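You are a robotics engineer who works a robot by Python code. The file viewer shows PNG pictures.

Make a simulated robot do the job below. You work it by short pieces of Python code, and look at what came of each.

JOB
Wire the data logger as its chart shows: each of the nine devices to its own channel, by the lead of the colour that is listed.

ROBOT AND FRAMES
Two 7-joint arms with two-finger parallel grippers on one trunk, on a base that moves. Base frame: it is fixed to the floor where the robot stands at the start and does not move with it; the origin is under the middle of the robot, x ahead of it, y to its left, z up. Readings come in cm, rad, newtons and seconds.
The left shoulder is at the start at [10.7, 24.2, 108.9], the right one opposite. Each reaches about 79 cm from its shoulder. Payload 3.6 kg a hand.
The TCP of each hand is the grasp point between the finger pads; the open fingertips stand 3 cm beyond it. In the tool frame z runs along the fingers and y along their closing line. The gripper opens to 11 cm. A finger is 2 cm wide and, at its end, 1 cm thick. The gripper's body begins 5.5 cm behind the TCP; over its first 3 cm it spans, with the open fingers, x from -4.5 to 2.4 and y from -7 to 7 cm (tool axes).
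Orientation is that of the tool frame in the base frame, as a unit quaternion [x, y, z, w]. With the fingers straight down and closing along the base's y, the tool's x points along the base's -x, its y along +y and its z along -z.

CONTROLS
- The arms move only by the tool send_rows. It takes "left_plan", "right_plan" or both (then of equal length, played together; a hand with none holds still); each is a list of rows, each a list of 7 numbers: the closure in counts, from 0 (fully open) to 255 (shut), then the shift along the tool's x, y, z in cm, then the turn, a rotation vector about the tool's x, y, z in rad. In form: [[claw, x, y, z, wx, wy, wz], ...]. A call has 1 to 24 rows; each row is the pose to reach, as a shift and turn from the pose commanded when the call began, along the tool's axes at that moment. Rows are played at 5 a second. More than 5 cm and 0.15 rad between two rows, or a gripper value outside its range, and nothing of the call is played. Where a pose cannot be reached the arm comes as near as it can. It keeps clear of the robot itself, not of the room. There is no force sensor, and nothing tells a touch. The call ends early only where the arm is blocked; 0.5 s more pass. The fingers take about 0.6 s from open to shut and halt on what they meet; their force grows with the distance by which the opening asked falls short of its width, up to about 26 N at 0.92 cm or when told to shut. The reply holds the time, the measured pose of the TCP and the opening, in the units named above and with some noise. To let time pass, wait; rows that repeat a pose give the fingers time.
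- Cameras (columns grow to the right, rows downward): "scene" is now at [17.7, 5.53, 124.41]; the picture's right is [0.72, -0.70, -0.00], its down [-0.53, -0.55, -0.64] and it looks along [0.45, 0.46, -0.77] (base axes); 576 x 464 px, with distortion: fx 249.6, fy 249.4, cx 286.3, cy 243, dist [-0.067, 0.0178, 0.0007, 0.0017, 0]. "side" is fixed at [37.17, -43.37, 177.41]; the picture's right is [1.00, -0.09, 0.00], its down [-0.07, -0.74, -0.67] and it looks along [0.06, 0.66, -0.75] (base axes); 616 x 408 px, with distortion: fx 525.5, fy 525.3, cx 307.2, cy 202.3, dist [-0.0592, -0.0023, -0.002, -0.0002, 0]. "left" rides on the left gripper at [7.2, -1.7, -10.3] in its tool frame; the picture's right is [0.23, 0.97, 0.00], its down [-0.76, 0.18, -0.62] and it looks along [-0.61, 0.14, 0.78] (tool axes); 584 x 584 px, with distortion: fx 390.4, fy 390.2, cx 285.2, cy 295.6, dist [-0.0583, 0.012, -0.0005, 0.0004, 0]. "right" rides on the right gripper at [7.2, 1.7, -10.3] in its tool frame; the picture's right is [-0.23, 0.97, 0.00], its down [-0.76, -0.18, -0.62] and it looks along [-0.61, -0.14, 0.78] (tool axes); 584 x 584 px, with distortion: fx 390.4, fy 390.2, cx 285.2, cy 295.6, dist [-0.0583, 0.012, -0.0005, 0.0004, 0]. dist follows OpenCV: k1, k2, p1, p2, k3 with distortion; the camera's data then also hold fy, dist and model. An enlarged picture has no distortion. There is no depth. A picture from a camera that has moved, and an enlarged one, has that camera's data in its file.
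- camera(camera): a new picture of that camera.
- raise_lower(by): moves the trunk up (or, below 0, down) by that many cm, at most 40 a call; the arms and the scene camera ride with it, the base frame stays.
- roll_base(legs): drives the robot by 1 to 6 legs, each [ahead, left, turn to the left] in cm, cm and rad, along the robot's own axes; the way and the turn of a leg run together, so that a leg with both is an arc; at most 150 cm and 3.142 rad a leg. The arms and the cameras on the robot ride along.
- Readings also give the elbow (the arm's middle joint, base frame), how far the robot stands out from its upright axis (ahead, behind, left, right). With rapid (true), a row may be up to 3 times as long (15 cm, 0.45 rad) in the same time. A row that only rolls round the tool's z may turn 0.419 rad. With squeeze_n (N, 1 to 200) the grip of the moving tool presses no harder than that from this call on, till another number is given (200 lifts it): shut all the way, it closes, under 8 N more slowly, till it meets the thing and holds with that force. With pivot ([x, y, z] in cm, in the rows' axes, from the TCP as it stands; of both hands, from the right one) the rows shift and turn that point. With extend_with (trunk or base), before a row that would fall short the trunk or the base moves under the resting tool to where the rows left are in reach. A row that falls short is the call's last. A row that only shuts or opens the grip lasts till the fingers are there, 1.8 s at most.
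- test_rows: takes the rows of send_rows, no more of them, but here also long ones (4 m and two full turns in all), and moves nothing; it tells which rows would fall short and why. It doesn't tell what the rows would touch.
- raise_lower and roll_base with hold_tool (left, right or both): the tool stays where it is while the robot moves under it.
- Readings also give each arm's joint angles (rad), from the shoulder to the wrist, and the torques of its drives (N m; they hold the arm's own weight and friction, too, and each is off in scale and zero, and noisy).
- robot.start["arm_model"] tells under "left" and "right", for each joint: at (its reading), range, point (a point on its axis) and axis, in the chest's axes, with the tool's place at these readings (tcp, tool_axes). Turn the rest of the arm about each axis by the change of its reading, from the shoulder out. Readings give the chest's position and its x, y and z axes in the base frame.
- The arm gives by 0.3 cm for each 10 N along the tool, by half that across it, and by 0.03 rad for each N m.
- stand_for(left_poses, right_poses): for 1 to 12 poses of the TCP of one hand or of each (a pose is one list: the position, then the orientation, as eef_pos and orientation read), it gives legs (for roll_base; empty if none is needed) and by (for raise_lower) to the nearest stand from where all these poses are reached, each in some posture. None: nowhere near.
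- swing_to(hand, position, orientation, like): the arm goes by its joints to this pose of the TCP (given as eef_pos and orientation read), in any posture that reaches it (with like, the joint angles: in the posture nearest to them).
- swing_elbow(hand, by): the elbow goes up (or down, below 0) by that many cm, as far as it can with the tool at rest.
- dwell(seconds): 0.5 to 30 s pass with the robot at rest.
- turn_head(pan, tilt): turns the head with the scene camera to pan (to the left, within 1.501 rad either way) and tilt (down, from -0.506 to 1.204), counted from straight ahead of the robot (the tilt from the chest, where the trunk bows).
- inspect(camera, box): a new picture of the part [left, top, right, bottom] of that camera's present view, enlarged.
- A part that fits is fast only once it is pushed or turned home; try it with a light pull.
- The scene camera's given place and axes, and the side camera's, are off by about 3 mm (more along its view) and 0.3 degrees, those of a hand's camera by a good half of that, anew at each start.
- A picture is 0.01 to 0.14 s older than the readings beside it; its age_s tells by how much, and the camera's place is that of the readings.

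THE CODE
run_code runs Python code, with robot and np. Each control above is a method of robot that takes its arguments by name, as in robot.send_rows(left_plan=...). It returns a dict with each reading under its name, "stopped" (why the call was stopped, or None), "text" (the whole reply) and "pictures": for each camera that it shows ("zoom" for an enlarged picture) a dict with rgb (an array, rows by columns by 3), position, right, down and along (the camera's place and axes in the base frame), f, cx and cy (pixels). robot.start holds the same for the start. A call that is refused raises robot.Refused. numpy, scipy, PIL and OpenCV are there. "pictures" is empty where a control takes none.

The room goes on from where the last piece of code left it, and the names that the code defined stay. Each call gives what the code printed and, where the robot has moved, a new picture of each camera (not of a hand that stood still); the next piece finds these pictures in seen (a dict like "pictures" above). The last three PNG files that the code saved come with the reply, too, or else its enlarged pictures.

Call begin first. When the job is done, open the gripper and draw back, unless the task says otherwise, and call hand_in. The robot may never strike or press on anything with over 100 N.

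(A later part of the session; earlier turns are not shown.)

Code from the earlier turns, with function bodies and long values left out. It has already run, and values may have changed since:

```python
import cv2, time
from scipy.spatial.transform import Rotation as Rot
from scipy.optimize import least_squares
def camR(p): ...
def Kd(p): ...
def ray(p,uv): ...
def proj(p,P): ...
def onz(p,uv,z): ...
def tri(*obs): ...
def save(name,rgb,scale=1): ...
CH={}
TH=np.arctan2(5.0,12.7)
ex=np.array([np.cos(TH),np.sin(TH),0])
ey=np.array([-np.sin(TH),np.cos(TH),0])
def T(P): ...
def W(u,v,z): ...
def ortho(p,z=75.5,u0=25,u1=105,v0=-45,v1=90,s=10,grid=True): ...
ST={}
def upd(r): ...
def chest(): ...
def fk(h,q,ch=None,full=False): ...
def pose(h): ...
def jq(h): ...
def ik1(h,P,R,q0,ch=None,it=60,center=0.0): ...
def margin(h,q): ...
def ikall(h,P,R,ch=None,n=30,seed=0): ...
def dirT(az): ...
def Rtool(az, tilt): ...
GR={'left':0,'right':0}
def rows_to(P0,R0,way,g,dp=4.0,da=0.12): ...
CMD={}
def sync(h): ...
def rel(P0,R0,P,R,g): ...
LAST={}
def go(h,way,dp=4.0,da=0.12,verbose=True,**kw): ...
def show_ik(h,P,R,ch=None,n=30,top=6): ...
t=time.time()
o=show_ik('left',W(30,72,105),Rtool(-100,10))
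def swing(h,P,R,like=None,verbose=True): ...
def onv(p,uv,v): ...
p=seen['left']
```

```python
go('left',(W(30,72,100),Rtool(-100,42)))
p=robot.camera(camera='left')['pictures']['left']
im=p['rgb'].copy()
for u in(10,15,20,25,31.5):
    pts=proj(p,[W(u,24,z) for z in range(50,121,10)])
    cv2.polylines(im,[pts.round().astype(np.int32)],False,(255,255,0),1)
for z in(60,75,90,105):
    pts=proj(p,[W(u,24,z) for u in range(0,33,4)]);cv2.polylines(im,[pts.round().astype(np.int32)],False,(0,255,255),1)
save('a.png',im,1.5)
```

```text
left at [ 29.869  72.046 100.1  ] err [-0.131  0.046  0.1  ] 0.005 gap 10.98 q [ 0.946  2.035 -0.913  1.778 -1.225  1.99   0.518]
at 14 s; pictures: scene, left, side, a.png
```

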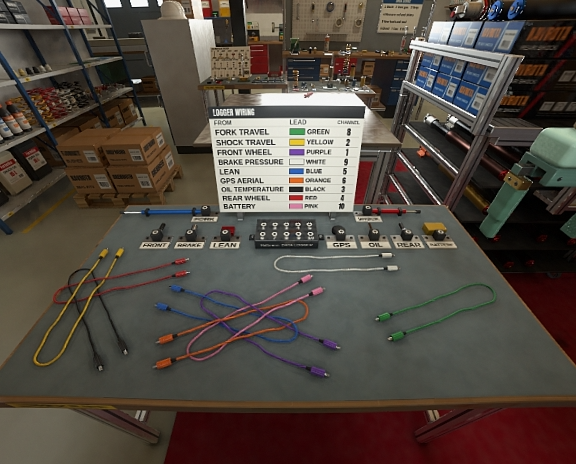

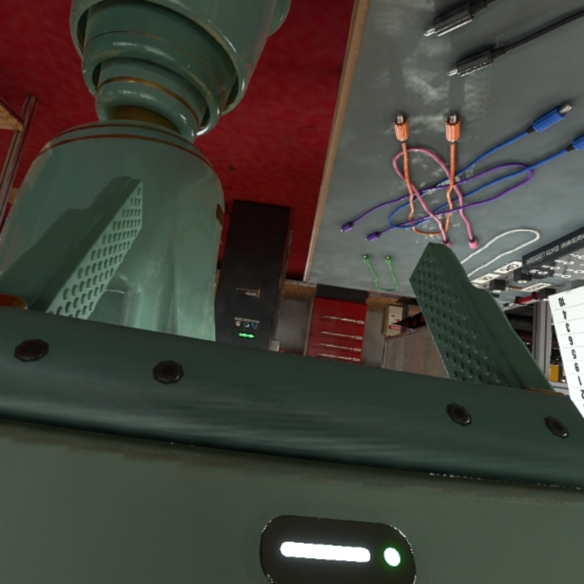

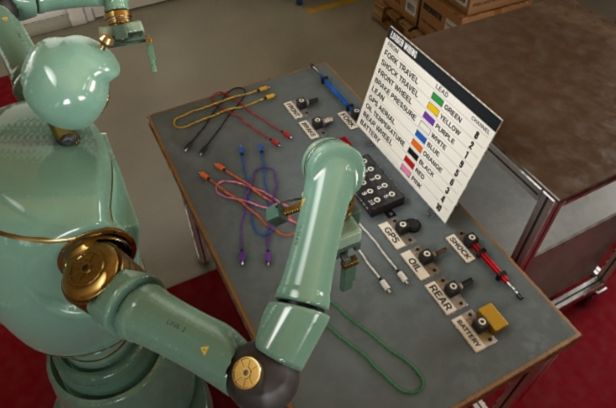

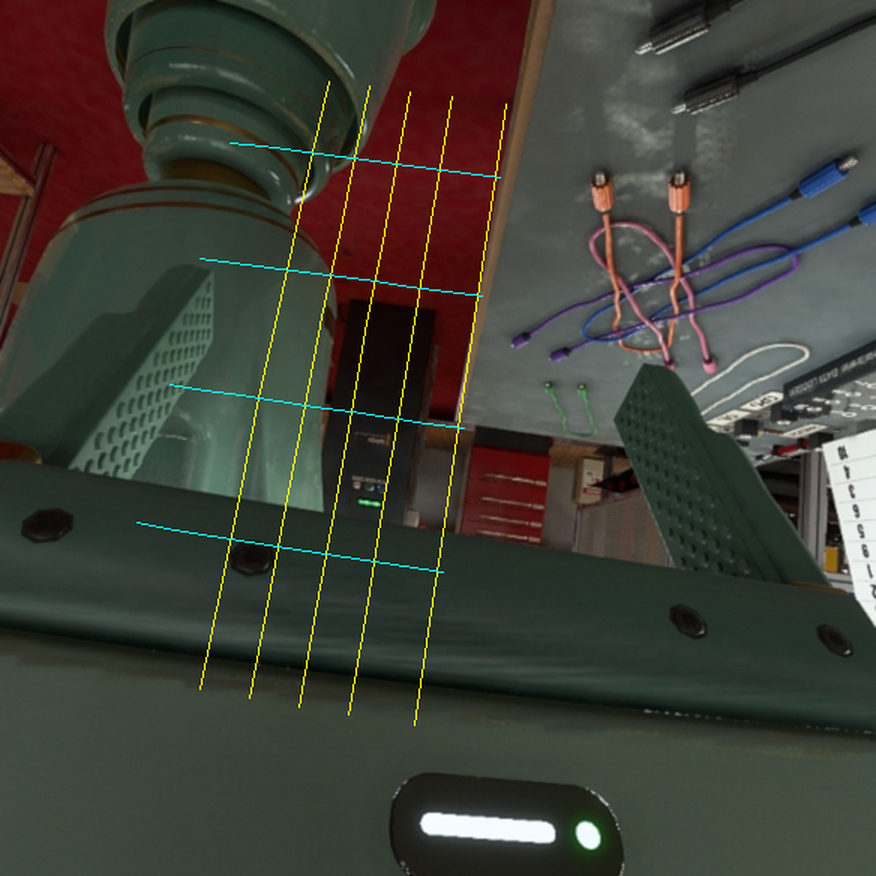

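```python
def base_uv():
    x,y,hd=ST['robot x, y, heading'];return T([x,y,0])[:2],hd-TH
def roll(legs,**kw):
    r=upd(robot.roll_base(legs=legs,**kw));LAST['r']=r;sync('left');sync('right');print('base',base_uv(),'t',ST['time']);return r
r=roll([[11,0,0.004]]);print(r['text'])
for h in('left','right'):
    show_ik(h,W(77,24,83),Rtool(0,35))
```

```text
base (array([11.457, 23.969]), np.float64(0.004935746031829558)) t 15.5
time: 15.5
left_eef_pos: [11.84, 82.0, 100.01]
left_orientation: [0.589, 0.725, -0.226, 0.278]
left_finger_gap: 10.98
left_joint angles: [0.944, 2.035, -0.911, 1.778, -1.227, 1.99, 0.518]
left_joint torques: [2.51, 9.6, 6.96, -2.69, 0.55, 0.72, -0.12]
left_elbow: [-13.89, 77.35, 119.41]
right_eef_pos: [55.74, 12.31, 107.53]
right_orientation: [-0.186, 0.983, 0.0, -0.001]
right_finger_gap: 10.99
right_joint angles: [2.114, 1.121, -1.363, 1.906, -2.328, 2.588, 2.946]
right_joint torques: [9.91, -1.57, 6.66, -1.94, 0.08, 0.02, -0.26]
right_elbow: [44.5, -11.34, 114.19]
trunk travel left (down, up): [-20.7, 55.6]
robot x, y, heading: [1.88, 26.5, 0.38]
stands out: [50.2, 32.3, 66.2, 58.0]
chest position: [9.92, 29.68, 109.81]
chest axes: [[0.9017, 0.3562, -0.245], [-0.3674, 0.93, -0.0001], [0.2278, 0.0901, 0.9695]]
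head pan, tilt: [0.002, 0.75]
left [ 1.372  0.094 -1.241  1.296  1.037 -1.696  1.617] m 0.5 elbow [51. 48. 96.] wrist [66. 24. 99.]
left [ 1.914  0.043 -2.081  1.296 -2.322  1.143 -1.927] m 0.44 elbow [ 53.  47. 111.] wrist [66. 24. 99.]
left [ 1.176 -0.011 -0.919  1.296  0.816 -1.817  1.448] m 0.39 elbow [48. 46. 92.] wrist [66. 24. 99.]
left [ 1.142 -0.039 -0.859  1.296  2.754  1.831 -2.887] m 0.11 elbow [47. 45. 91.] wrist [66. 24. 99.]
right [ 1.371  0.096 -1.24   1.298  1.037 -1.698  1.619] m 0.5 elbow [51. -0. 96.] wrist [66. 24. 99.]
right [ 1.915  0.046 -2.082  1.299 -2.324  1.144 -1.925] m 0.45 elbow [ 53.   1. 111.] wrist [66. 24. 99.]
right [ 1.174 -0.01  -0.916  1.298  0.814 -1.82   1.449] m 0.39 elbow [48.  2. 92.] wrist [66. 24. 99.]
right [ 1.142 -0.037 -0.859  1.298  2.753  1.833 -2.886] m 0.11 elbow [47.  3. 91.] wrist [66. 24. 99.]
at 15 s; pictures: scene, right, left, side
```

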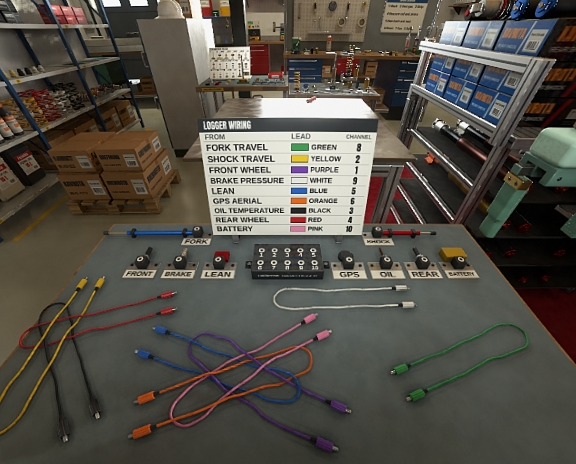

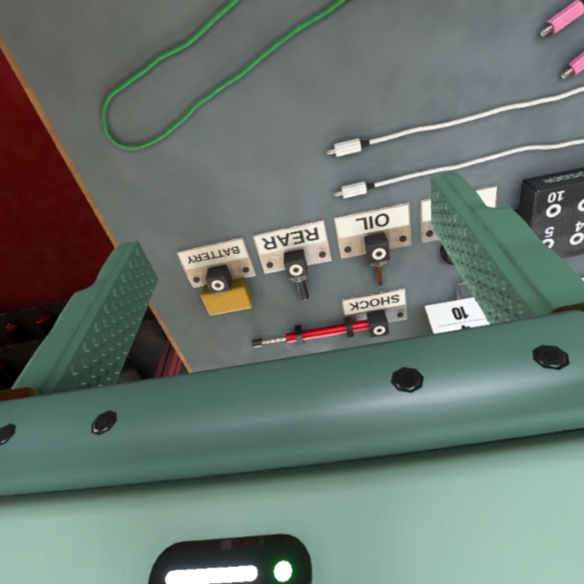

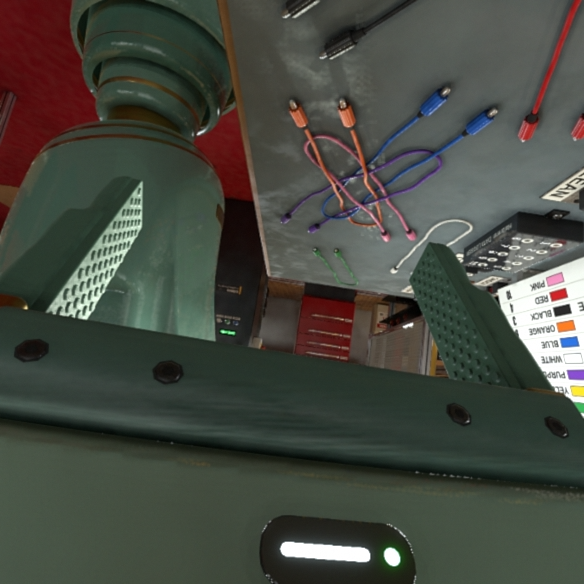

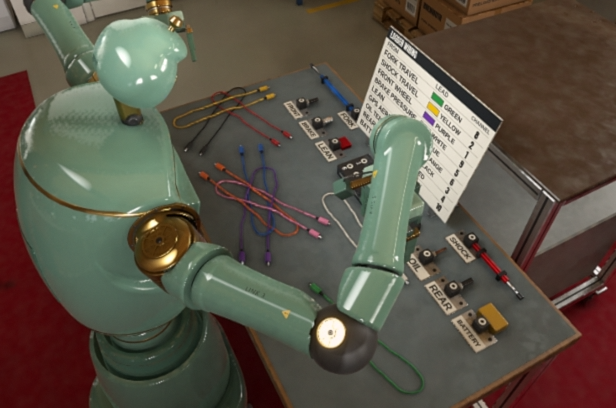

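```python
import pickle
def zoom(cam,P,half=None,cm=None):
    p=PIC(cam);uv=proj(p,P)
    if half is None: half=cm*p['f']/((np.array(P)-p['position'])@p['along'])
    H,Wd=p['rgb'].shape[:2];hy=half*H/Wd
    box=[max(0,uv[0]-half),max(0,uv[1]-hy),min(Wd,uv[0]+half),min(H,uv[1]+hy)]
    return robot.inspect(camera=cam,box=[int(round(b)) for b in box])['pictures']['zoom']
_PIC={}
def PIC(cam,fresh=False):
    key=(cam,ST['time'])
    if fresh or key not in _PIC:
        _PIC[key]=robot.camera(camera=cam)['pictures'][cam]
        while len(_PIC)>12: _PIC.pop(next(iter(_PIC)))
    return _PIC[key]
def samp(p,Pts):
    sh=Pts.shape[:-1]
    Q=(Pts.reshape(-1,3)-p['position'])@camR(p)
    K,d=Kd(p); x=Q[:,0]/Q[:,2];y=Q[:,1]/Q[:,2];r2=x*x+y*y
    k=1+d[0]*r2+d[1]*r2*r2
    xd=x*k+2*d[2]*x*y+d[3]*(r2+2*x*x); yd=y*k+d[2]*(r2+2*y*y)+2*d[3]*x*y
    mx=(K[0,0]*xd+K[0,2]);my=(K[1,1]*yd+K[1,2]); mx[(Q[:,2]<=0)|(r2>3)]=-10
    return cv2.remap(np.ascontiguousarray(p['rgb']),mx.reshape(sh).astype(np.float32),my.reshape(sh).astype(np.float32),cv2.INTER_CUBIC)
def patch(p,C,e1,e2,h1,h2,s):
    a=np.arange(-round(h1*s),round(h1*s)+1)/s;b=np.arange(-round(h2*s),round(h2*s)+1)/s
    A,B=np.meshgrid(a,b)
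    return samp(p,np.array(C)+A[...,None]*e1+B[...,None]*e2)
DEV={'FRONT':(76,63),'BRAKE':(76,52.7),'LEAN':(76,42.3),'GPS':(76,8),'OIL':(76,-2),'REAR':(76,-12),'BATTERY':(76,-22),'FORK':(88.5,51.5),'SHOCK':(88.5,-2.7)}
SK={k:W(u,v,79) for k,(u,v) in DEV.items()}; SK.update(CH)
rows=[]
for cam in('scene','side','right'):
    row=[]
    for k in ['FRONT','BRAKE','LEAN','FORK',10,'GPS','OIL','REAR','BATTERY','SHOCK']:
        try:
            z=zoom(cam,SK[k],half=48);im=patch(z,SK[k],-ey,-ex,2,2,30)
        except Exception as e: im=np.zeros((121,121,3),np.uint8)
        cv2.drawMarker(im,(60,60),(255,0,0),cv2.MARKER_CROSS,8,1);row.append(im)
    rows.append(np.hstack(row))
save('a.png',np.vstack(rows))
s=seen['scene']
print('board TL',T(tri((s,(198,120)),(seen['side'],(391,24)))[0]),'TR',tri((s,(377,118)),(seen['side'],(504,116))),T(tri((s,(377,118)),(seen['side'],(504,116)))[0]),'BR',T(tri((s,(363,233)),(seen['side'],(445,222)))[0]))
```

```text
board TL [ 92.425  44.922 108.236] TR (array([ 85.464,  37.34 , 108.394]), [0.48, 0.48]) [ 93.201   3.437 108.394] BR [84.454  2.792 80.161]
at 15 s; pictures: a.png
```

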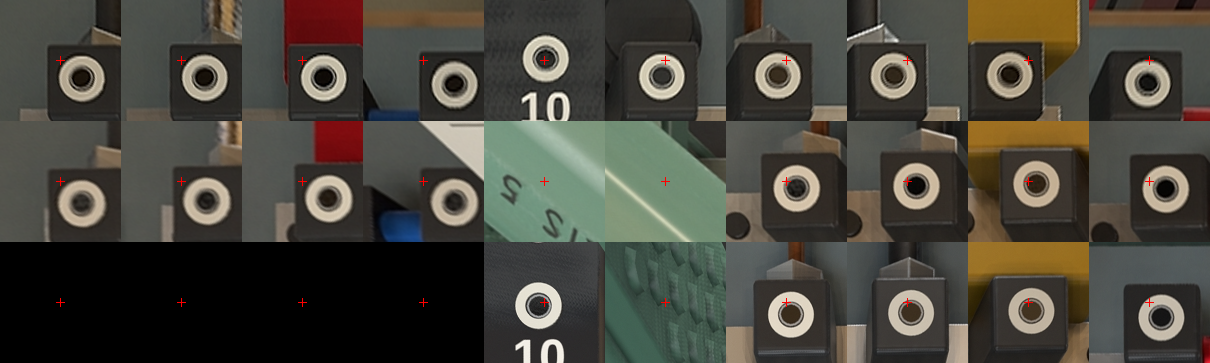

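```python
from scipy.ndimage import map_coordinates, gaussian_filter
def circfit(pts):
    A=np.c_[2*pts,np.ones(len(pts))];c=np.linalg.lstsq(A,(pts**2).sum(1),rcond=None)[0]
    return c[:2],np.sqrt(c[2]+c[0]**2+c[1]**2)
def ring(p,C,search=1.2,s=50,R0=0.77,minfrac=0.7,dbg=False):
    h=search+1.2;im=patch(p,C,ex,ey,h,h,s);g=im.astype(np.float32).min(2)
    n=int(1.0*s);yy,xx=np.mgrid[-n:n+1,-n:n+1]/s;rr=np.hypot(xx,yy)
    tp=((rr<R0)&(rr>0.44)).astype(np.float32)
    m=cv2.matchTemplate(g,tp,cv2.TM_CCOEFF_NORMED);_,sc,_,loc=cv2.minMaxLoc(m)
    if sc<0.55: return None
    c=np.array(loc,float)+n;g=gaussian_filter(g,1.0)
    for it in range(2):
        an=np.linspace(0,2*np.pi,72,endpoint=False);rs=np.arange((R0-.17)*s,(R0+.17)*s,0.25)
        pr=map_coordinates(g,[c[1]+np.outer(np.sin(an),rs),c[0]+np.outer(np.cos(an),rs)],order=1)
        d=-np.gradient(pr,axis=1);d=np.maximum(d-0.3*d.max(1,keepdims=True),0);re=(d*rs).sum(1)/(d.sum(1)+1e-9)
        con=pr[:,:8].mean(1)-pr[:,-8:].mean(1);ok=con>0.5*np.percentile(con,80)
        pts=c+np.c_[np.cos(an),np.sin(an)]*re[:,None]
        for k in range(3):
            if ok.sum()<10: return None
            cc,rad=circfit(pts[ok]);res=np.abs(np.linalg.norm(pts-cc,axis=1)-rad);ok=ok&(res<max(0.035*s,0))if k>0 else ok&(res<0.07*s)
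        c=cc
    if ok.mean()<minfrac or abs(rad/s-R0)>0.07: return None
    return np.array(C)+(c[0]/s-h)*ex+(c[1]/s-h)*ey
OBS=[]
def observe(cam,keys,search=1.2,cm=5):
    p=PIC(cam);got=[];last=None
    for k in keys:
        C=SK[k];q=(C-p['position'])@camR(p)
        if q[2]<5: continue
        uv=proj(p,C);H,Wd=p['rgb'].shape[:2]
        if max(abs(q[0]/q[2]),abs(q[1]/q[2]))>1.3 or not(15<uv[0]<Wd-15 and 15<uv[1]<H-15): continue
        if cam in('left','right') and uv[1]>400: continue
        z=None
        if last is not None:
            w=proj(last,[C+a*ex+b*ey for a in(-1.5,1.5) for b in(-1.5,1.5)])
            if (w>0).all() and (w<np.array(last['rgb'].shape[1::-1])).all(): z=last
        if z is None: z=last=zoom(cam,C,half=max(48,cm*p['f']/q[2]))
        X=ring(z,C,search)
        if X is None: continue
        d=X-z['position'];OBS.append(dict(cam=cam,k=k,pos=np.array(z['position']),R=camR(z),d=camR(z).T@d/np.linalg.norm(d),t=ST['time']));got.append(k)
    print(cam,'saw',got)
ALL=list(SK)
for cam in('scene','side','right'): observe(cam,ALL)
def simple_tri():
    for k in SK:
        A=np.zeros((3,3));b=np.zeros(3);cams=set()
        for o in OBS:
            if o['k']==k: v=o['R']@o['d'];M=np.eye(3)-np.outer(v,v);A+=M;b+=M@o['pos'];cams.add((o['cam'],o['t']))
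        if len(cams)>1: SK[k]=np.linalg.solve(A,b);print(k,T(SK[k]),len(cams))
simple_tri()
o=show_ik('right',W(60,0,98),Rtool(0,0))
o=show_ik('right',W(68,5,92),Rtool(0,10))
```

```text
scene saw ['FRONT', 'BRAKE', 'LEAN', 'GPS', 'OIL', 'REAR', 'BATTERY', 'FORK', 'SHOCK', 1, 2, 3, 4, 5, 6, 7, 8, 9, 10]
side saw ['FRONT', 'BRAKE', 'LEAN', 'OIL', 'REAR', 'BATTERY', 'FORK', 'SHOCK', 1, 6]
right saw ['OIL', 'REAR', 'BATTERY', 'SHOCK', 10]
FRONT [75.173 62.089 79.202] 2
BRAKE [75.395 51.936 78.966] 2
LEAN [75.574 41.65  78.792] 2
OIL [76.054 -2.057 78.397] 3
REAR [ 76.146 -12.105  78.346] 3
BATTERY [ 76.194 -22.162  78.356] 3
FORK [87.854 50.544 78.891] 2
SHOCK [88.579 -3.005 78.4  ] 3
1 [78.406 30.607 79.289] 2
6 [74.042 30.595 79.29 ] 2
10 [73.965 17.126 79.399] 2
right [ 2.113  0.911 -1.68   1.938  2.438 -1.986  1.677] m 0.42 elbow [ 43. -23. 115.] wrist [ 60.  -0. 117.]
right [ 2.256  0.894 -1.861  1.938 -1.885  1.853 -2.729] m 0.27 elbow [ 42. -23. 117.] wrist [ 60.  -0. 117.]
right [-0.625  2.334  0.937  1.938  2.453 -1.593  1.403] m 0.23 elbow [ 41. -21. 123.] wrist [ 60.  -0. 117.]
right [-0.573  2.363  0.864  1.938 -1.575  1.534 -2.682] m 0.2 elbow [ 41. -20. 124.] wrist [ 60.  -0. 117.]
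right [ 1.814  0.71  -1.511  1.747  2.022 -1.867  1.63 ] m 0.77 elbow [ 48. -18. 109.] wrist [ 65.   5. 111.]
right [ 2.117  0.676 -1.921  1.747 -1.968  1.531 -2.541] m 0.46 elbow [ 47. -18. 116.] wrist [ 65.   5. 111.]
right [-0.874  2.525  1.007  1.747  2.119 -1.35   1.412] m 0.04 elbow [ 47. -16. 119.] wrist [ 65.   5. 111.]
at 15 s; pictures: 080_zoom.png, 081_zoom.png, 082_zoom.png
```

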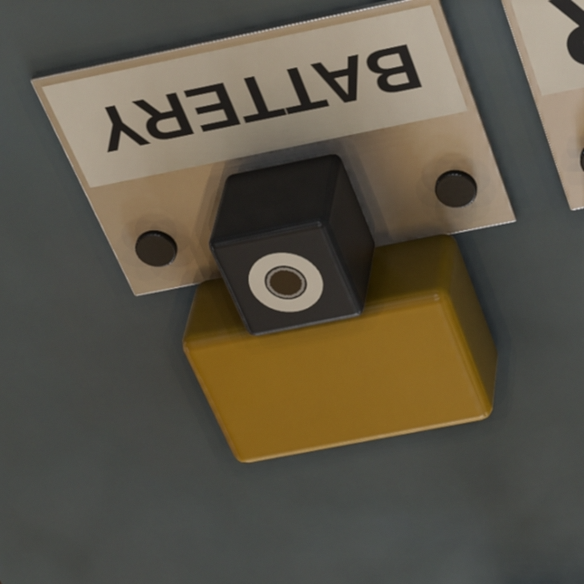

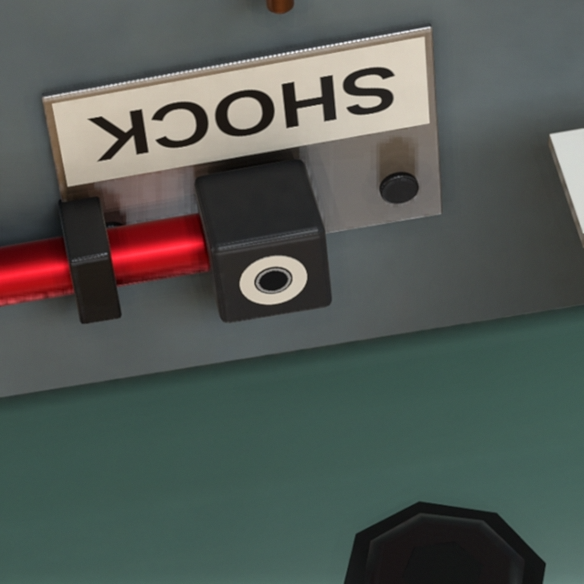

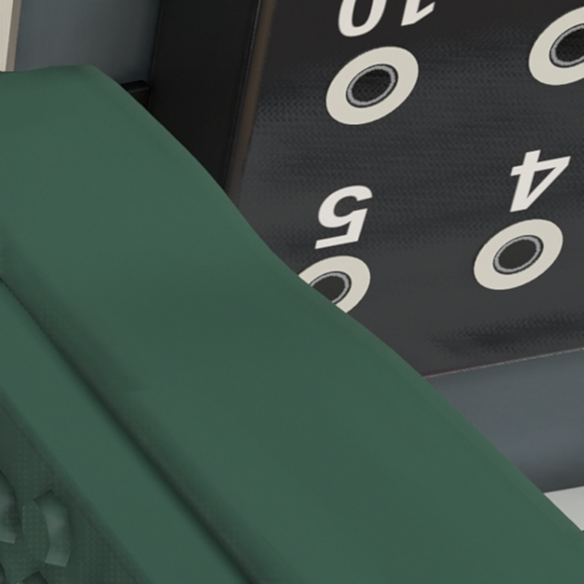

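```python
def track(h,way,q0=None,ch=None,start=None,center=0.15):
    q=jq(h) if q0 is None else np.array(q0);P0,R0=start if start else fk(h,q,ch);mm=9;ze=999;me=0
    for P,R in rows_to(P0,R0,way,0,4,0.15):
        q,e=ik1(h,P,R,q,ch,it=20,center=center);_,_,pts,_=fk(h,q,ch,True)
        mm=min(mm,margin(h,q));ze=min(ze,pts[3][2]);me=max(me,e)
    return q,round(mm,2),round(ze,1),round(me,2)
def quiet():
    save('z.png',np.zeros((8,8,3),np.uint8))
swing('right',W(60,0,100),Rtool(0,0),[2.256,0.894,-1.861,1.938,-1.885,1.853,-2.729])
observe('right',ALL)
calR=[(W(68,14,92),Rtool(-10,10)),(W(70,18,90),Rtool(0,25)),(W(66,2,90),Rtool(10,30)),(W(72,-8,90),Rtool(0,0)),(W(73,14,92),Rtool(-50,-25)),(W(72,20,92),Rtool(-90,-35)),(W(72,26,92),Rtool(-90,0))]
q=jq('right')
for c in calR:
    res=track('right',[c],q);q=res[0];print(res)
quiet()
```

```text
right at [ 59.986   0.07  100.   ] err [-0.014  0.07   0.   ] 0.006 q [ 2.313  0.885 -1.857  1.923 -1.866  1.902 -2.759] t 22.0
right saw ['GPS', 'OIL', 'REAR', 9]
(array([ 2.104,  0.421, -1.876,  1.643, -1.971,  1.591, -2.241]), 0.37, np.float64(115.7), np.float64(0.0))
(array([ 2.108,  0.329, -1.968,  1.71 , -2.178,  1.366, -2.069]), 0.6, np.float64(115.8), np.float64(0.0))
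(array([ 2.116,  0.942, -1.989,  2.116, -2.349,  1.252, -2.348]), 0.4, np.float64(113.2), np.float64(0.0))
(array([ 2.141,  0.745, -2.088,  1.35 , -1.748,  1.601, -2.982]), 0.02, np.float64(113.3), np.float64(3.72))
(array([ 1.898,  0.285, -1.714,  0.896, -1.617,  1.904, -2.29 ]), 0.12, np.float64(110.3), np.float64(0.0))
(array([ 1.751,  0.455, -1.478,  1.336, -1.622,  1.363, -1.157]), 0.73, np.float64(106.5), np.float64(0.0))
(array([ 1.994, -0.055, -1.819,  0.919, -1.83 ,  1.777, -1.183]), 0.35, np.float64(108.3), np.float64(0.0))
at 22 s; pictures: scene, right, left, side, z.png
```

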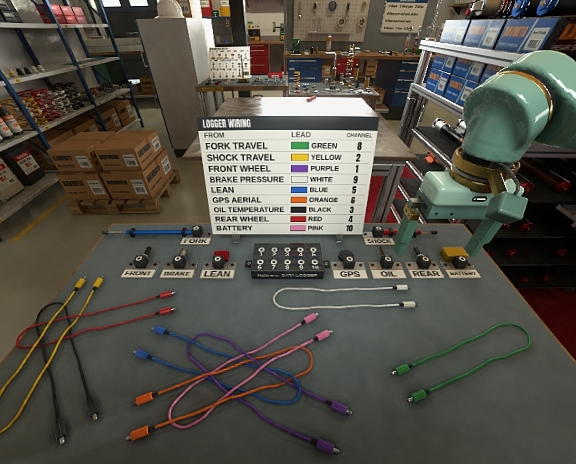

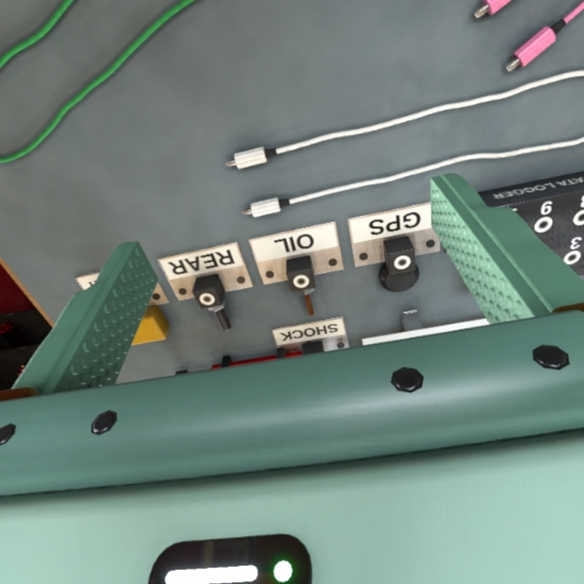

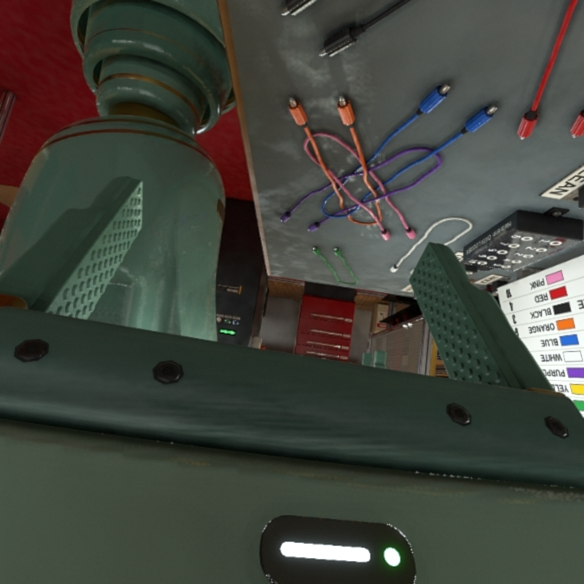

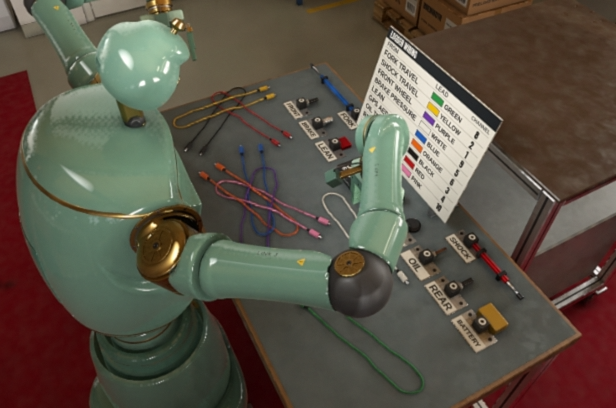

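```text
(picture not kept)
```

```python
calR=[(W(68,14,92),Rtool(-10,10)),(W(70,18,90),Rtool(0,25)),(W(66,2,90),Rtool(10,30)),(W(72,-12,92),Rtool(-20,10)),(W(72,12,92),Rtool(-55,-20)),(W(72,20,92),Rtool(-90,-35)),(W(71,26,92),Rtool(-90,0))]
for c in calR:
    if not go('right',c): break
    robot.dwell(seconds=0.5) if False else None
    observe('right',ALL)
quiet()
```

```text
right at [67.777 14.101 91.95 ] err [-0.223  0.101 -0.05 ] 0.002 gap 10.99 q [ 2.049  0.433 -1.81   1.649 -2.046  1.655 -2.257]
right saw ['GPS', 'REAR', 'SHOCK', 2, 5, 7, 8, 9, 10]
right at [69.82  18.198 90.09 ] err [-0.18   0.198  0.09 ] 0.004 gap 10.99 q [ 2.012  0.354 -1.854  1.71  -2.292  1.482 -2.131]
right saw ['GPS', 1, 2, 3, 4, 5, 6, 7, 8, 9, 10]
right at [65.876  2.039 89.91 ] err [-0.124  0.039 -0.09 ] 0.002 gap 10.99 q [ 2.077  0.949 -1.957  2.121 -2.375  1.267 -2.351]
right saw ['GPS', 'OIL', 'REAR', 'SHOCK', 3, 4, 9, 10]
right at [ 71.961 -12.124  91.96 ] err [-0.039 -0.124 -0.04 ] 0.003 gap 10.99 q [ 2.133  0.908 -1.977  1.494 -1.97   1.576 -2.695]
right saw ['OIL', 'REAR', 'BATTERY']
right at [72.024 12.139 92.06 ] err [0.024 0.139 0.06 ] 0.001 gap 10.99 q [ 1.932  0.398 -1.74   1.114 -1.628  1.778 -2.059]
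right saw ['GPS', 3, 4, 8, 9, 10]
right at [72.091 19.926 92.09 ] err [ 0.091 -0.074  0.09 ] 0.008 gap 10.99 q [ 1.765  0.452 -1.508  1.33  -1.595  1.344 -1.155]
right saw [1, 2, 3, 4, 5, 6, 7, 8, 9, 10]
right at [70.846 25.962 92.   ] err [-0.154 -0.038  0.   ] 0.008 gap 10.99 q [ 2.012 -0.035 -1.85   0.997 -1.789  1.74  -1.121]
right saw [1, 2, 3, 4, 5, 6, 7, 8, 9, 10]
at 33 s; pictures: scene, right, side, z.png
```

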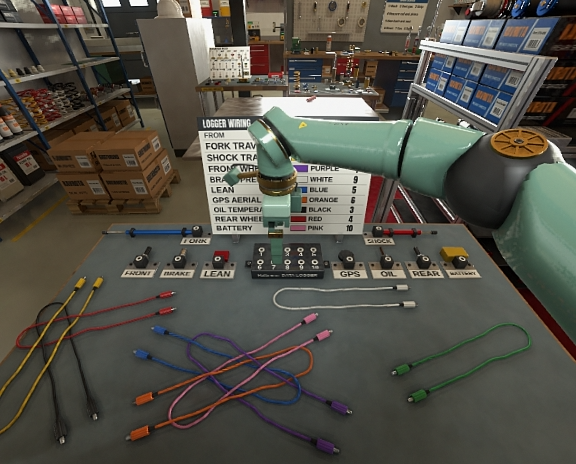

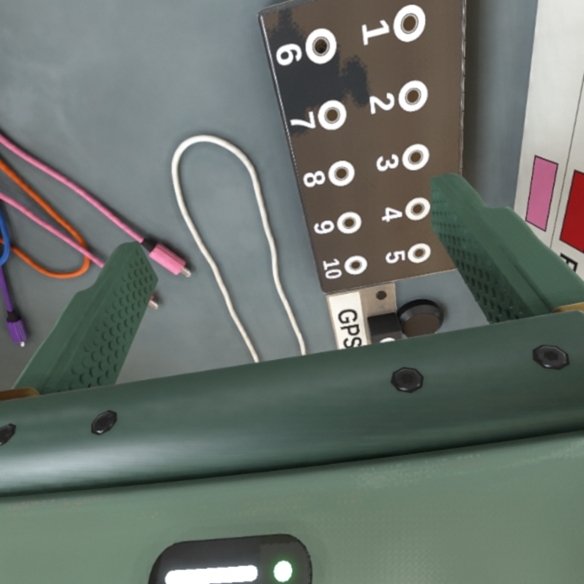

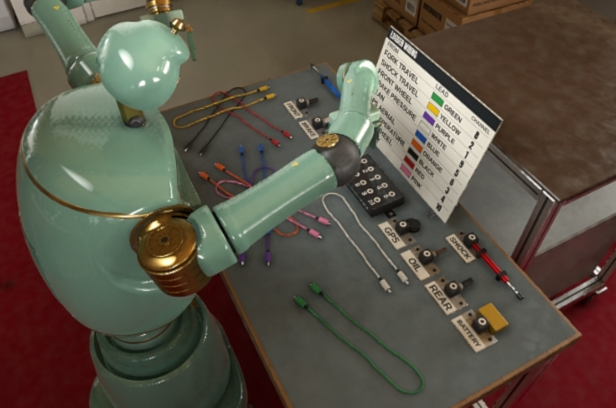

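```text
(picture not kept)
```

```python
def grip(h,g,n=1,**kw):
    GR[h]=g
    r=upd(robot.send_rows(**{h+'_plan':[[float(g),0,0,0,0,0,0]]*n},**kw));LAST['r']=r
    print(h,'grip',g,'gap',ST[h+'_finger_gap']);return ST[h+'_finger_gap']
def toolgrid(p,h,y=0,x0=-8,x1=12,z0=-20,z1=6,s=30):
    P,R=pose(h);C=P+R@np.array([(x0+x1)/2,y,(z0+z1)/2])
    im=patch(p,C,R[:,0],R[:,2],(x1-x0)/2,(z1-z0)/2,s)
    for x in range(x0,x1+1):
        for z in range(z0,z1+1):
            cv2.circle(im,(int((x-x0)*s),int((z-z0)*s)),2 if(x%5==0 and z%5==0) else 1,(255,0,0) if(x==0 or z==0) else (255,255,0),-1)
    return im
go('right',(W(52,24,100),Rtool(-90,0)))
P,R=pose('right');z1=zoom('scene',P+R@np.array([1,0,-7]),cm=16);a=toolgrid(z1,'right',y=-5.5)
grip('right',218)
P,R=pose('right');z2=zoom('scene',P+R@np.array([1,0,-7]),cm=16);b=toolgrid(z2,'right',y=-1)
save('a.png',np.hstack([a,b]));save('b.png',np.hstack([z1['rgb'],z2['rgb']]))
for i in range(4):
    r=robot.camera(camera='right');p=r['pictures']['right'];print(p['position'],p['along'],r.get('right_eef_pos'))
for i in range(4):
    r=upd(robot.dwell(seconds=0.5));print(r['right_eef_pos'],r['right_orientation'],r['right_finger_gap'],robot.camera(camera='right')['pictures']['right']['position'])
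```

```text
right at [ 52.005  23.857 100.08 ] err [ 0.005 -0.143  0.08 ] 0.004 gap 10.99 q [ 2.227  0.248 -1.641  1.899 -1.747  1.785 -0.508]
right grip 218 gap 1.55
[ 38.62  48.68 110.3 ] [ 0.091 -0.618 -0.781] None
[ 38.62  48.68 110.3 ] [ 0.091 -0.618 -0.781] None
[ 38.62  48.68 110.3 ] [ 0.091 -0.618 -0.781] None
[ 38.62  48.68 110.3 ] [ 0.091 -0.618 -0.781] None
[39.63, 41.28, 100.06] [0.563, 0.827, -0.001, 0.002] 1.55 [ 38.61  48.68 110.3 ]
[39.63, 41.28, 100.06] [0.563, 0.827, -0.001, 0.002] 1.55 [ 38.62  48.67 110.3 ]
[39.64, 41.28, 100.06] [0.563, 0.827, -0.001, 0.002] 1.55 [ 38.62  48.67 110.3 ]
[39.64, 41.28, 100.06] [0.563, 0.827, 0.0, 0.001] 1.55 [ 38.62  48.67 110.3 ]
at 38 s; pictures: scene, right, side, a.png, b.png
```

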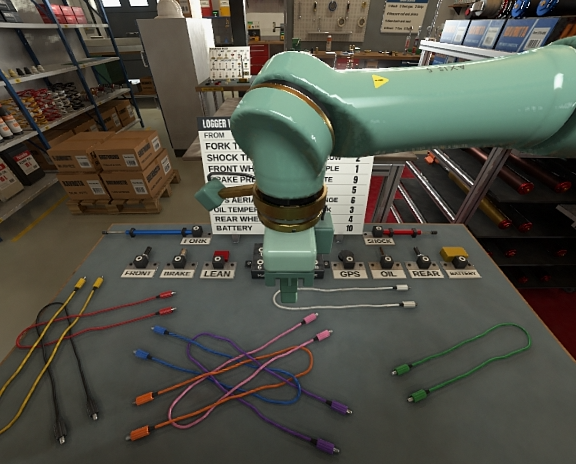

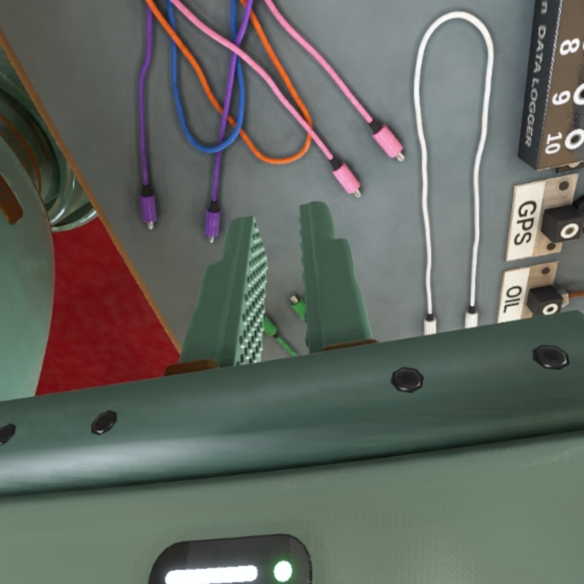

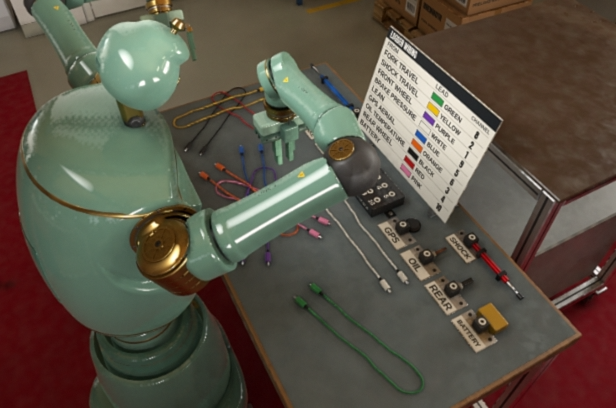

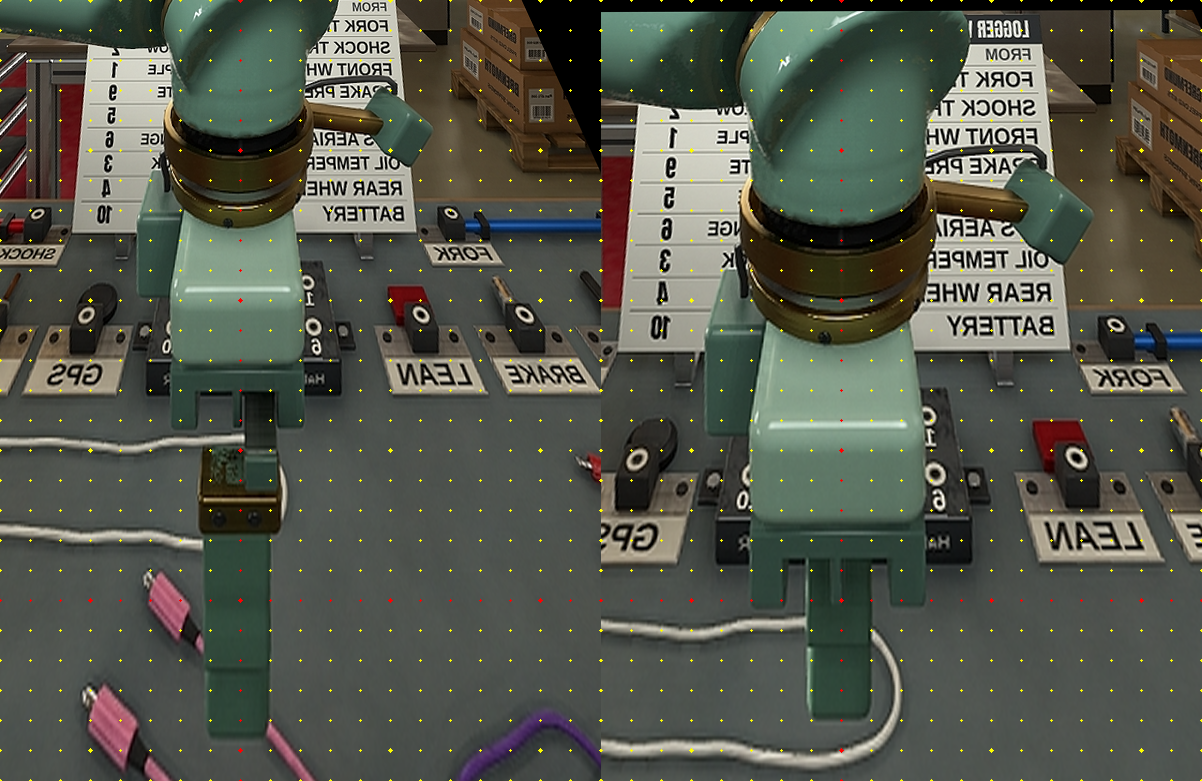

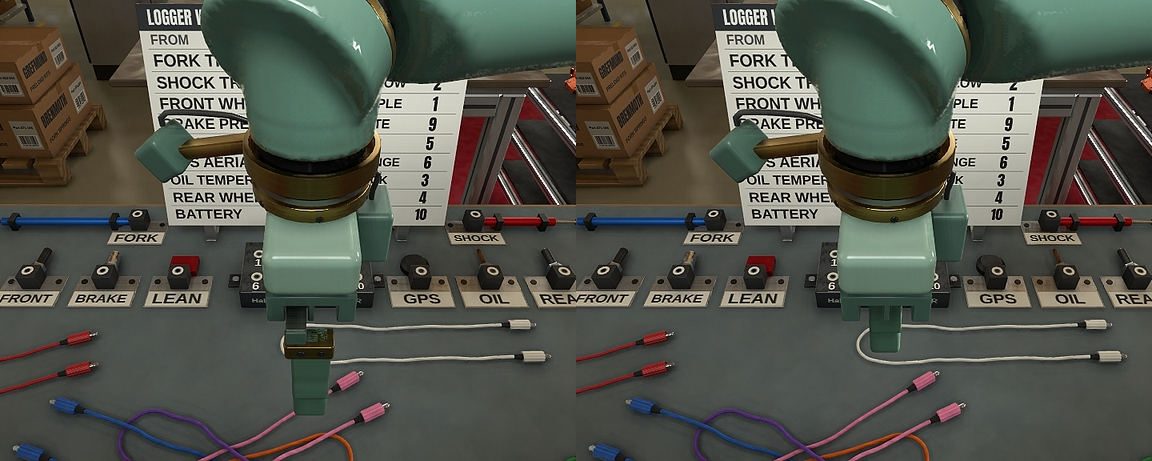

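```python
grip('right',0)
go('right',(W(52,-8,100),Rtool(-60,0)))
swing('left',W(58,52,102),Rtool(0,0),[2.256,0.894,-1.861,1.938,-1.885,1.853,-2.729])
observe('left',ALL)
calL=[(W(68,34,92),Rtool(10,10)),(W(70,30,90),Rtool(0,25)),(W(66,46,90),Rtool(-10,30)),(W(72,58,92),Rtool(20,10)),(W(76,52,91),Rtool(10,20)),(W(72,36,92),Rtool(55,-20)),(W(72,28,92),Rtool(90,-35)),(W(71,22,92),Rtool(90,0))]
for c in calL:
    if not go('left',c): break
    observe('left',ALL)
quiet()
```

```text
right grip 0 gap 10.99
right at [ 51.711  -8.064 100.12 ] err [-0.289 -0.064  0.12 ] 0.002 gap 10.99 q [ 2.496  1.267 -1.948  2.201 -1.951  2.059 -1.871]
left at [ 57.973  51.954 102.05 ] err [-0.027 -0.046  0.05 ] 0.002 q [ 2.41   1.009 -1.897  1.967 -1.876  1.984 -2.88 ] t 45.0
left saw ['FRONT', 'BRAKE', 'LEAN', 6]
left at [67.946 33.992 91.74 ] err [-0.054 -0.008 -0.26 ] 0.005 gap 10.98 q [ 2.04   0.431 -1.813  1.641 -2.044  1.642 -2.26 ]
left saw ['FRONT', 'LEAN', 'FORK', 1, 4, 6, 7, 8, 9]
left at [70.014 30.072 89.9  ] err [ 0.014  0.072 -0.1  ] 0.004 gap 10.98 q [ 2.009  0.354 -1.857  1.703 -2.29   1.473 -2.138]
left saw ['LEAN', 1, 2, 3, 4, 5, 6, 7, 8, 9, 10]
left at [66.06  45.826 89.94 ] err [ 0.06  -0.174 -0.06 ] 0.002 gap 10.98 q [ 2.063  0.946 -1.937  2.114 -2.377  1.278 -2.363]
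left saw ['FRONT', 'BRAKE', 'LEAN', 'FORK', 2, 6, 7]
left at [72.202 57.959 91.93 ] err [ 0.202 -0.041 -0.07 ] 0.002 gap 10.98 q [ 2.114  0.869 -1.951  1.506 -1.986  1.583 -2.648]
left saw ['FRONT', 'BRAKE']
left at [75.933 51.933 91.08 ] err [-0.067 -0.067  0.08 ] 0.006 gap 10.98 q [ 2.053  0.749 -1.913  1.52  -2.089  1.414 -2.562]
left saw ['FRONT', 'BRAKE', 'FORK']
left at [71.944 35.986 92.02 ] err [-0.056 -0.014  0.02 ] 0.008 gap 10.98 q [ 1.92   0.394 -1.717  1.105 -1.656  1.805 -2.072]
left saw ['LEAN', 2, 3, 6, 7, 8]
left at [72.036 28.029 92.01 ] err [0.036 0.029 0.01 ] 0.005 gap 10.98 q [ 1.742  0.45  -1.475  1.332 -1.63   1.363 -1.155]
left saw [1, 2, 3, 4, 5, 6, 7, 8, 9, 10]
left at [71.028 22.085 91.96 ] err [ 0.028  0.085 -0.04 ] 0.007 gap 10.98 q [ 1.998 -0.028 -1.822  0.998 -1.826  1.752 -1.119]
left saw [1, 2, 3, 4, 6, 7, 8, 9, 10]
at 57 s; pictures: scene, right, left, side, z.png
```

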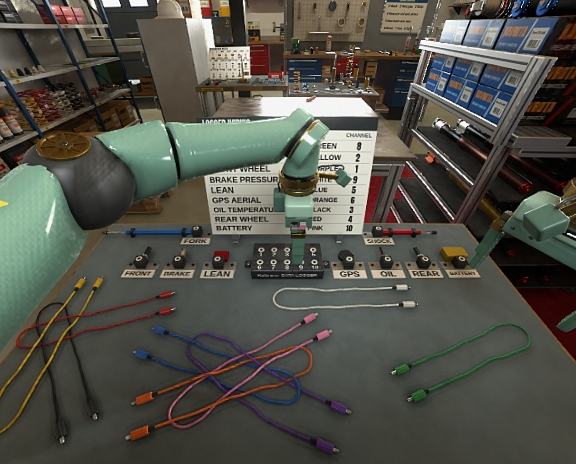

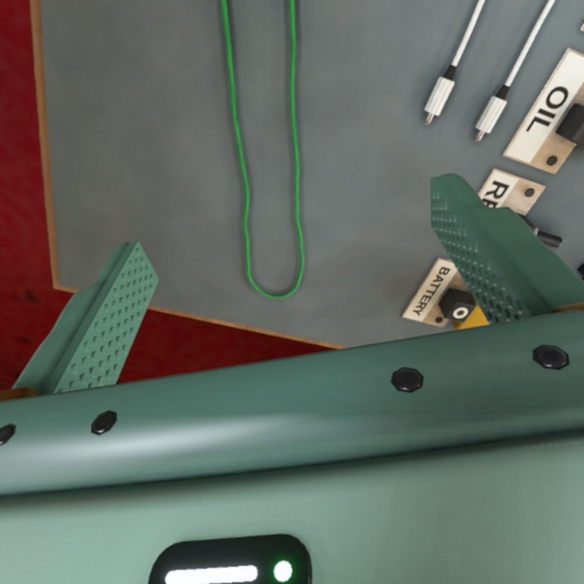

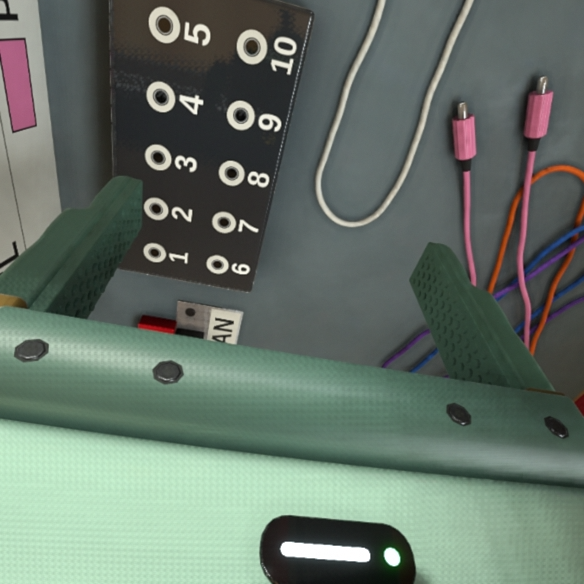

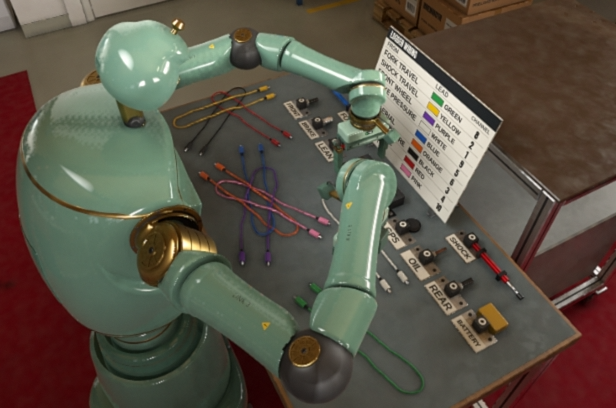

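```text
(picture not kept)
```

```python
CAMS=['left','right','scene','side']
def bundle(obs,verbose=True):
    keys=list(SK)
    def unpack(x): return {k:x[3*i:3*i+3] for i,k in enumerate(keys)},{c:x[57+6*i:63+6*i] for i,c in enumerate(CAMS)}
    def res(x,each=False):
        S,C=unpack(x);out=[];Rc={c:Rot.from_rotvec(C[c][3:]).as_matrix() for c in CAMS}
        for o in obs:
            c=C[o['cam']];R=o['R']@Rc[o['cam']];pos=o['pos']+o['R']@c[:3]
            q=R.T@(S[o['k']]-pos);d=o['d'];e=(q-d*(q@d))
            out.append(e if each else e/(0.02 if o['cam'] in('left','right') else 0.05))
        if each: return np.array(out)
        pr=[np.r_[C[c][:3]/0.3,C[c][3:]/0.006] for c in CAMS]
        return np.r_[np.ravel(out),np.ravel(pr)]
    x0=np.r_[np.ravel([SK[k] for k in keys]),np.zeros(24)]
    s=least_squares(res,x0,loss='soft_l1');S,C=unpack(s.x);e=res(s.x,True)
    if verbose:
        for c in CAMS: print(c,C[c][:3],np.degrees(C[c][3:]))
        for k in keys: print(k,T(S[k]))
        g={}
        for o,ee in zip(obs,e): g.setdefault((o['cam'],o['t']),[]).append(ee)
        for k,v in g.items(): v=np.array(v);print(k,len(v),'mean',v.mean(0),'max',np.linalg.norm(v,axis=1).max().round(3))
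    return S,C
S,CAL=bundle(OBS)
```

```text
left [-0.07   0.038 -0.348] [ 0.254  0.118 -0.139]
right [-0.071  0.137 -0.086] [0.14  0.076 0.102]
scene [-0.015 -0.218 -0.923] [-0.051 -0.05  -0.09 ]
side [-0.088 -0.022 -0.338] [ 0.1   -0.064  0.242]
FRONT [75.464 63.021 78.851]
BRAKE [75.531 52.477 78.852]
LEAN [75.509 41.959 78.96 ]
GPS [75.733  7.887 78.945]
OIL [75.69  -2.104 78.905]
REAR [ 75.779 -12.131  78.846]
BATTERY [ 75.748 -22.134  78.934]
FORK [88.013 51.021 78.929]
SHOCK [88.231 -3.053 78.808]
1 [78.229 30.727 79.698]
2 [78.318 27.366 79.637]
3 [78.367 23.955 79.603]
4 [78.364 20.525 79.637]
5 [78.407 17.118 79.615]
6 [73.88  30.739 79.605]
7 [73.906 27.333 79.626]
8 [73.942 23.919 79.624]
9 [73.953 20.501 79.63 ]
10 [73.96  17.101 79.619]
('scene', 15.5) 19 mean [ 0.     0.002 -0.001] max 0.09
('side', 15.5) 10 mean [ 0.    -0.003 -0.001] max 0.094
('right', 15.5) 5 mean [0.01  0.008 0.   ] max 0.071
('right', 22.0) 4 mean [ 0.006 -0.065 -0.001] max 0.111
('right', 23.5) 9 mean [-0.012  0.021  0.005] max 0.128
('right', 24.5) 11 mean [ 0.027 -0.003 -0.004] max 0.057
('right', 25.9) 8 mean [-0.025  0.102  0.027] max 0.2
('right', 27.5) 3 mean [0.018 0.033 0.013] max 0.053
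('right', 29.3) 6 mean [-0.046 -0.051 -0.003] max 0.084
('right', 31.0) 10 mean [-0.056  0.038  0.02 ] max 0.138
('right', 32.7) 10 mean [ 0.123 -0.098 -0.063] max 0.204
('left', 45.0) 4 mean [ 0.004 -0.003  0.   ] max 0.034
('left', 46.7) 9 mean [0.019 0.005 0.012] max 0.047
('left', 47.7) 11 mean [-0.041 -0.005 -0.002] max 0.103
('left', 49.2) 7 mean [-0.001  0.03   0.006] max 0.047
('left', 50.8) 2 mean [-0.097  0.004 -0.001] max 0.12
('left', 51.7) 3 mean [ 0.099 -0.007 -0.014] max 0.109
('left', 54.0) 6 mean [ 0.001 -0.02  -0.006] max 0.042
('left', 55.7) 10 mean [0.076 0.04  0.021] max 0.125
('left', 57.3) 9 mean [-0.039 -0.095 -0.041] max 0.133
at 57 s; pictures: none, as the robot has not moved
```

```python
SK.update({k:np.array(v) for k,v in S.items()})
def fix(p,cam):
    if p.get('fixed'): return p
    p=dict(p);R=camR(p);c=CAL[cam];p['position']=np.array(p['position'])+R@c[:3];R=R@Rot.from_rotvec(c[3:]).as_matrix()
    p['right'],p['down'],p['along']=R.T;p['fixed']=True;p['cam']=cam;return p
def PIC(cam,fresh=False):
    key=(cam,ST['time'],'f')
    if fresh or key not in _PIC:
        _PIC[key]=fix(robot.camera(camera=cam)['pictures'][cam],cam)
        while len(_PIC)>12: _PIC.pop(next(iter(_PIC)))
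    return _PIC[key]
def zoom(cam,P,half=None,cm=None):
    p=PIC(cam);uv=proj(p,P)
    if half is None: half=cm*p['f']/((np.array(P)-p['position'])@p['along'])
    H,Wd=p['rgb'].shape[:2];half=max(half,Wd/12);hy=half*H/Wd
    box=[max(0,uv[0]-half),max(0,uv[1]-hy),min(Wd,uv[0]+half),min(H,uv[1]+hy)]
    return fix(robot.inspect(camera=cam,box=[int(round(b)) for b in box])['pictures']['zoom'],cam)
def topv(p,C,h=4,s=60,grid=True,h2=None):
    h2=h2 or h
    im=patch(p,C,-ey,-ex,h,h2,s);c=T(C)
    if grid:
        for u in range(int(np.ceil(c[0]-h2)),int(np.floor(c[0]+h2))+1):
            y=int(round((c[0]+h2-u)*s));cv2.putText(im,str(u),(0,y+4),0,0.4,(255,255,0),1)
            for v in range(int(np.ceil(c[1]-h)),int(np.floor(c[1]+h))+1):
                cv2.circle(im,(int(round((c[1]+h-v)*s)),y),1,(0,255,255),-1)
        for v in range(int(np.ceil(c[1]-h)),int(np.floor(c[1]+h))+1): cv2.putText(im,str(v),(int(round((c[1]+h-v)*s))-8,10),0,0.4,(255,255,0),1)
    return im
C=W(59.5,20,76.5)
zl=zoom('left',C,cm=5);zs=zoom('scene',C,cm=5)
save('a.png',np.hstack([topv(zl,C,4,70),topv(zs,C,4,70)]))
C=W(75,-2,75.9)
zr=zoom('right',C,cm=8);zs2=zoom('scene',C,cm=7);zd=zoom('side',C,cm=7)
save('b.png',np.hstack([topv(z,C,6,40) for z in(zr,zs2,zd)]))
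```

```text
at 57 s; pictures: a.png, b.png
```

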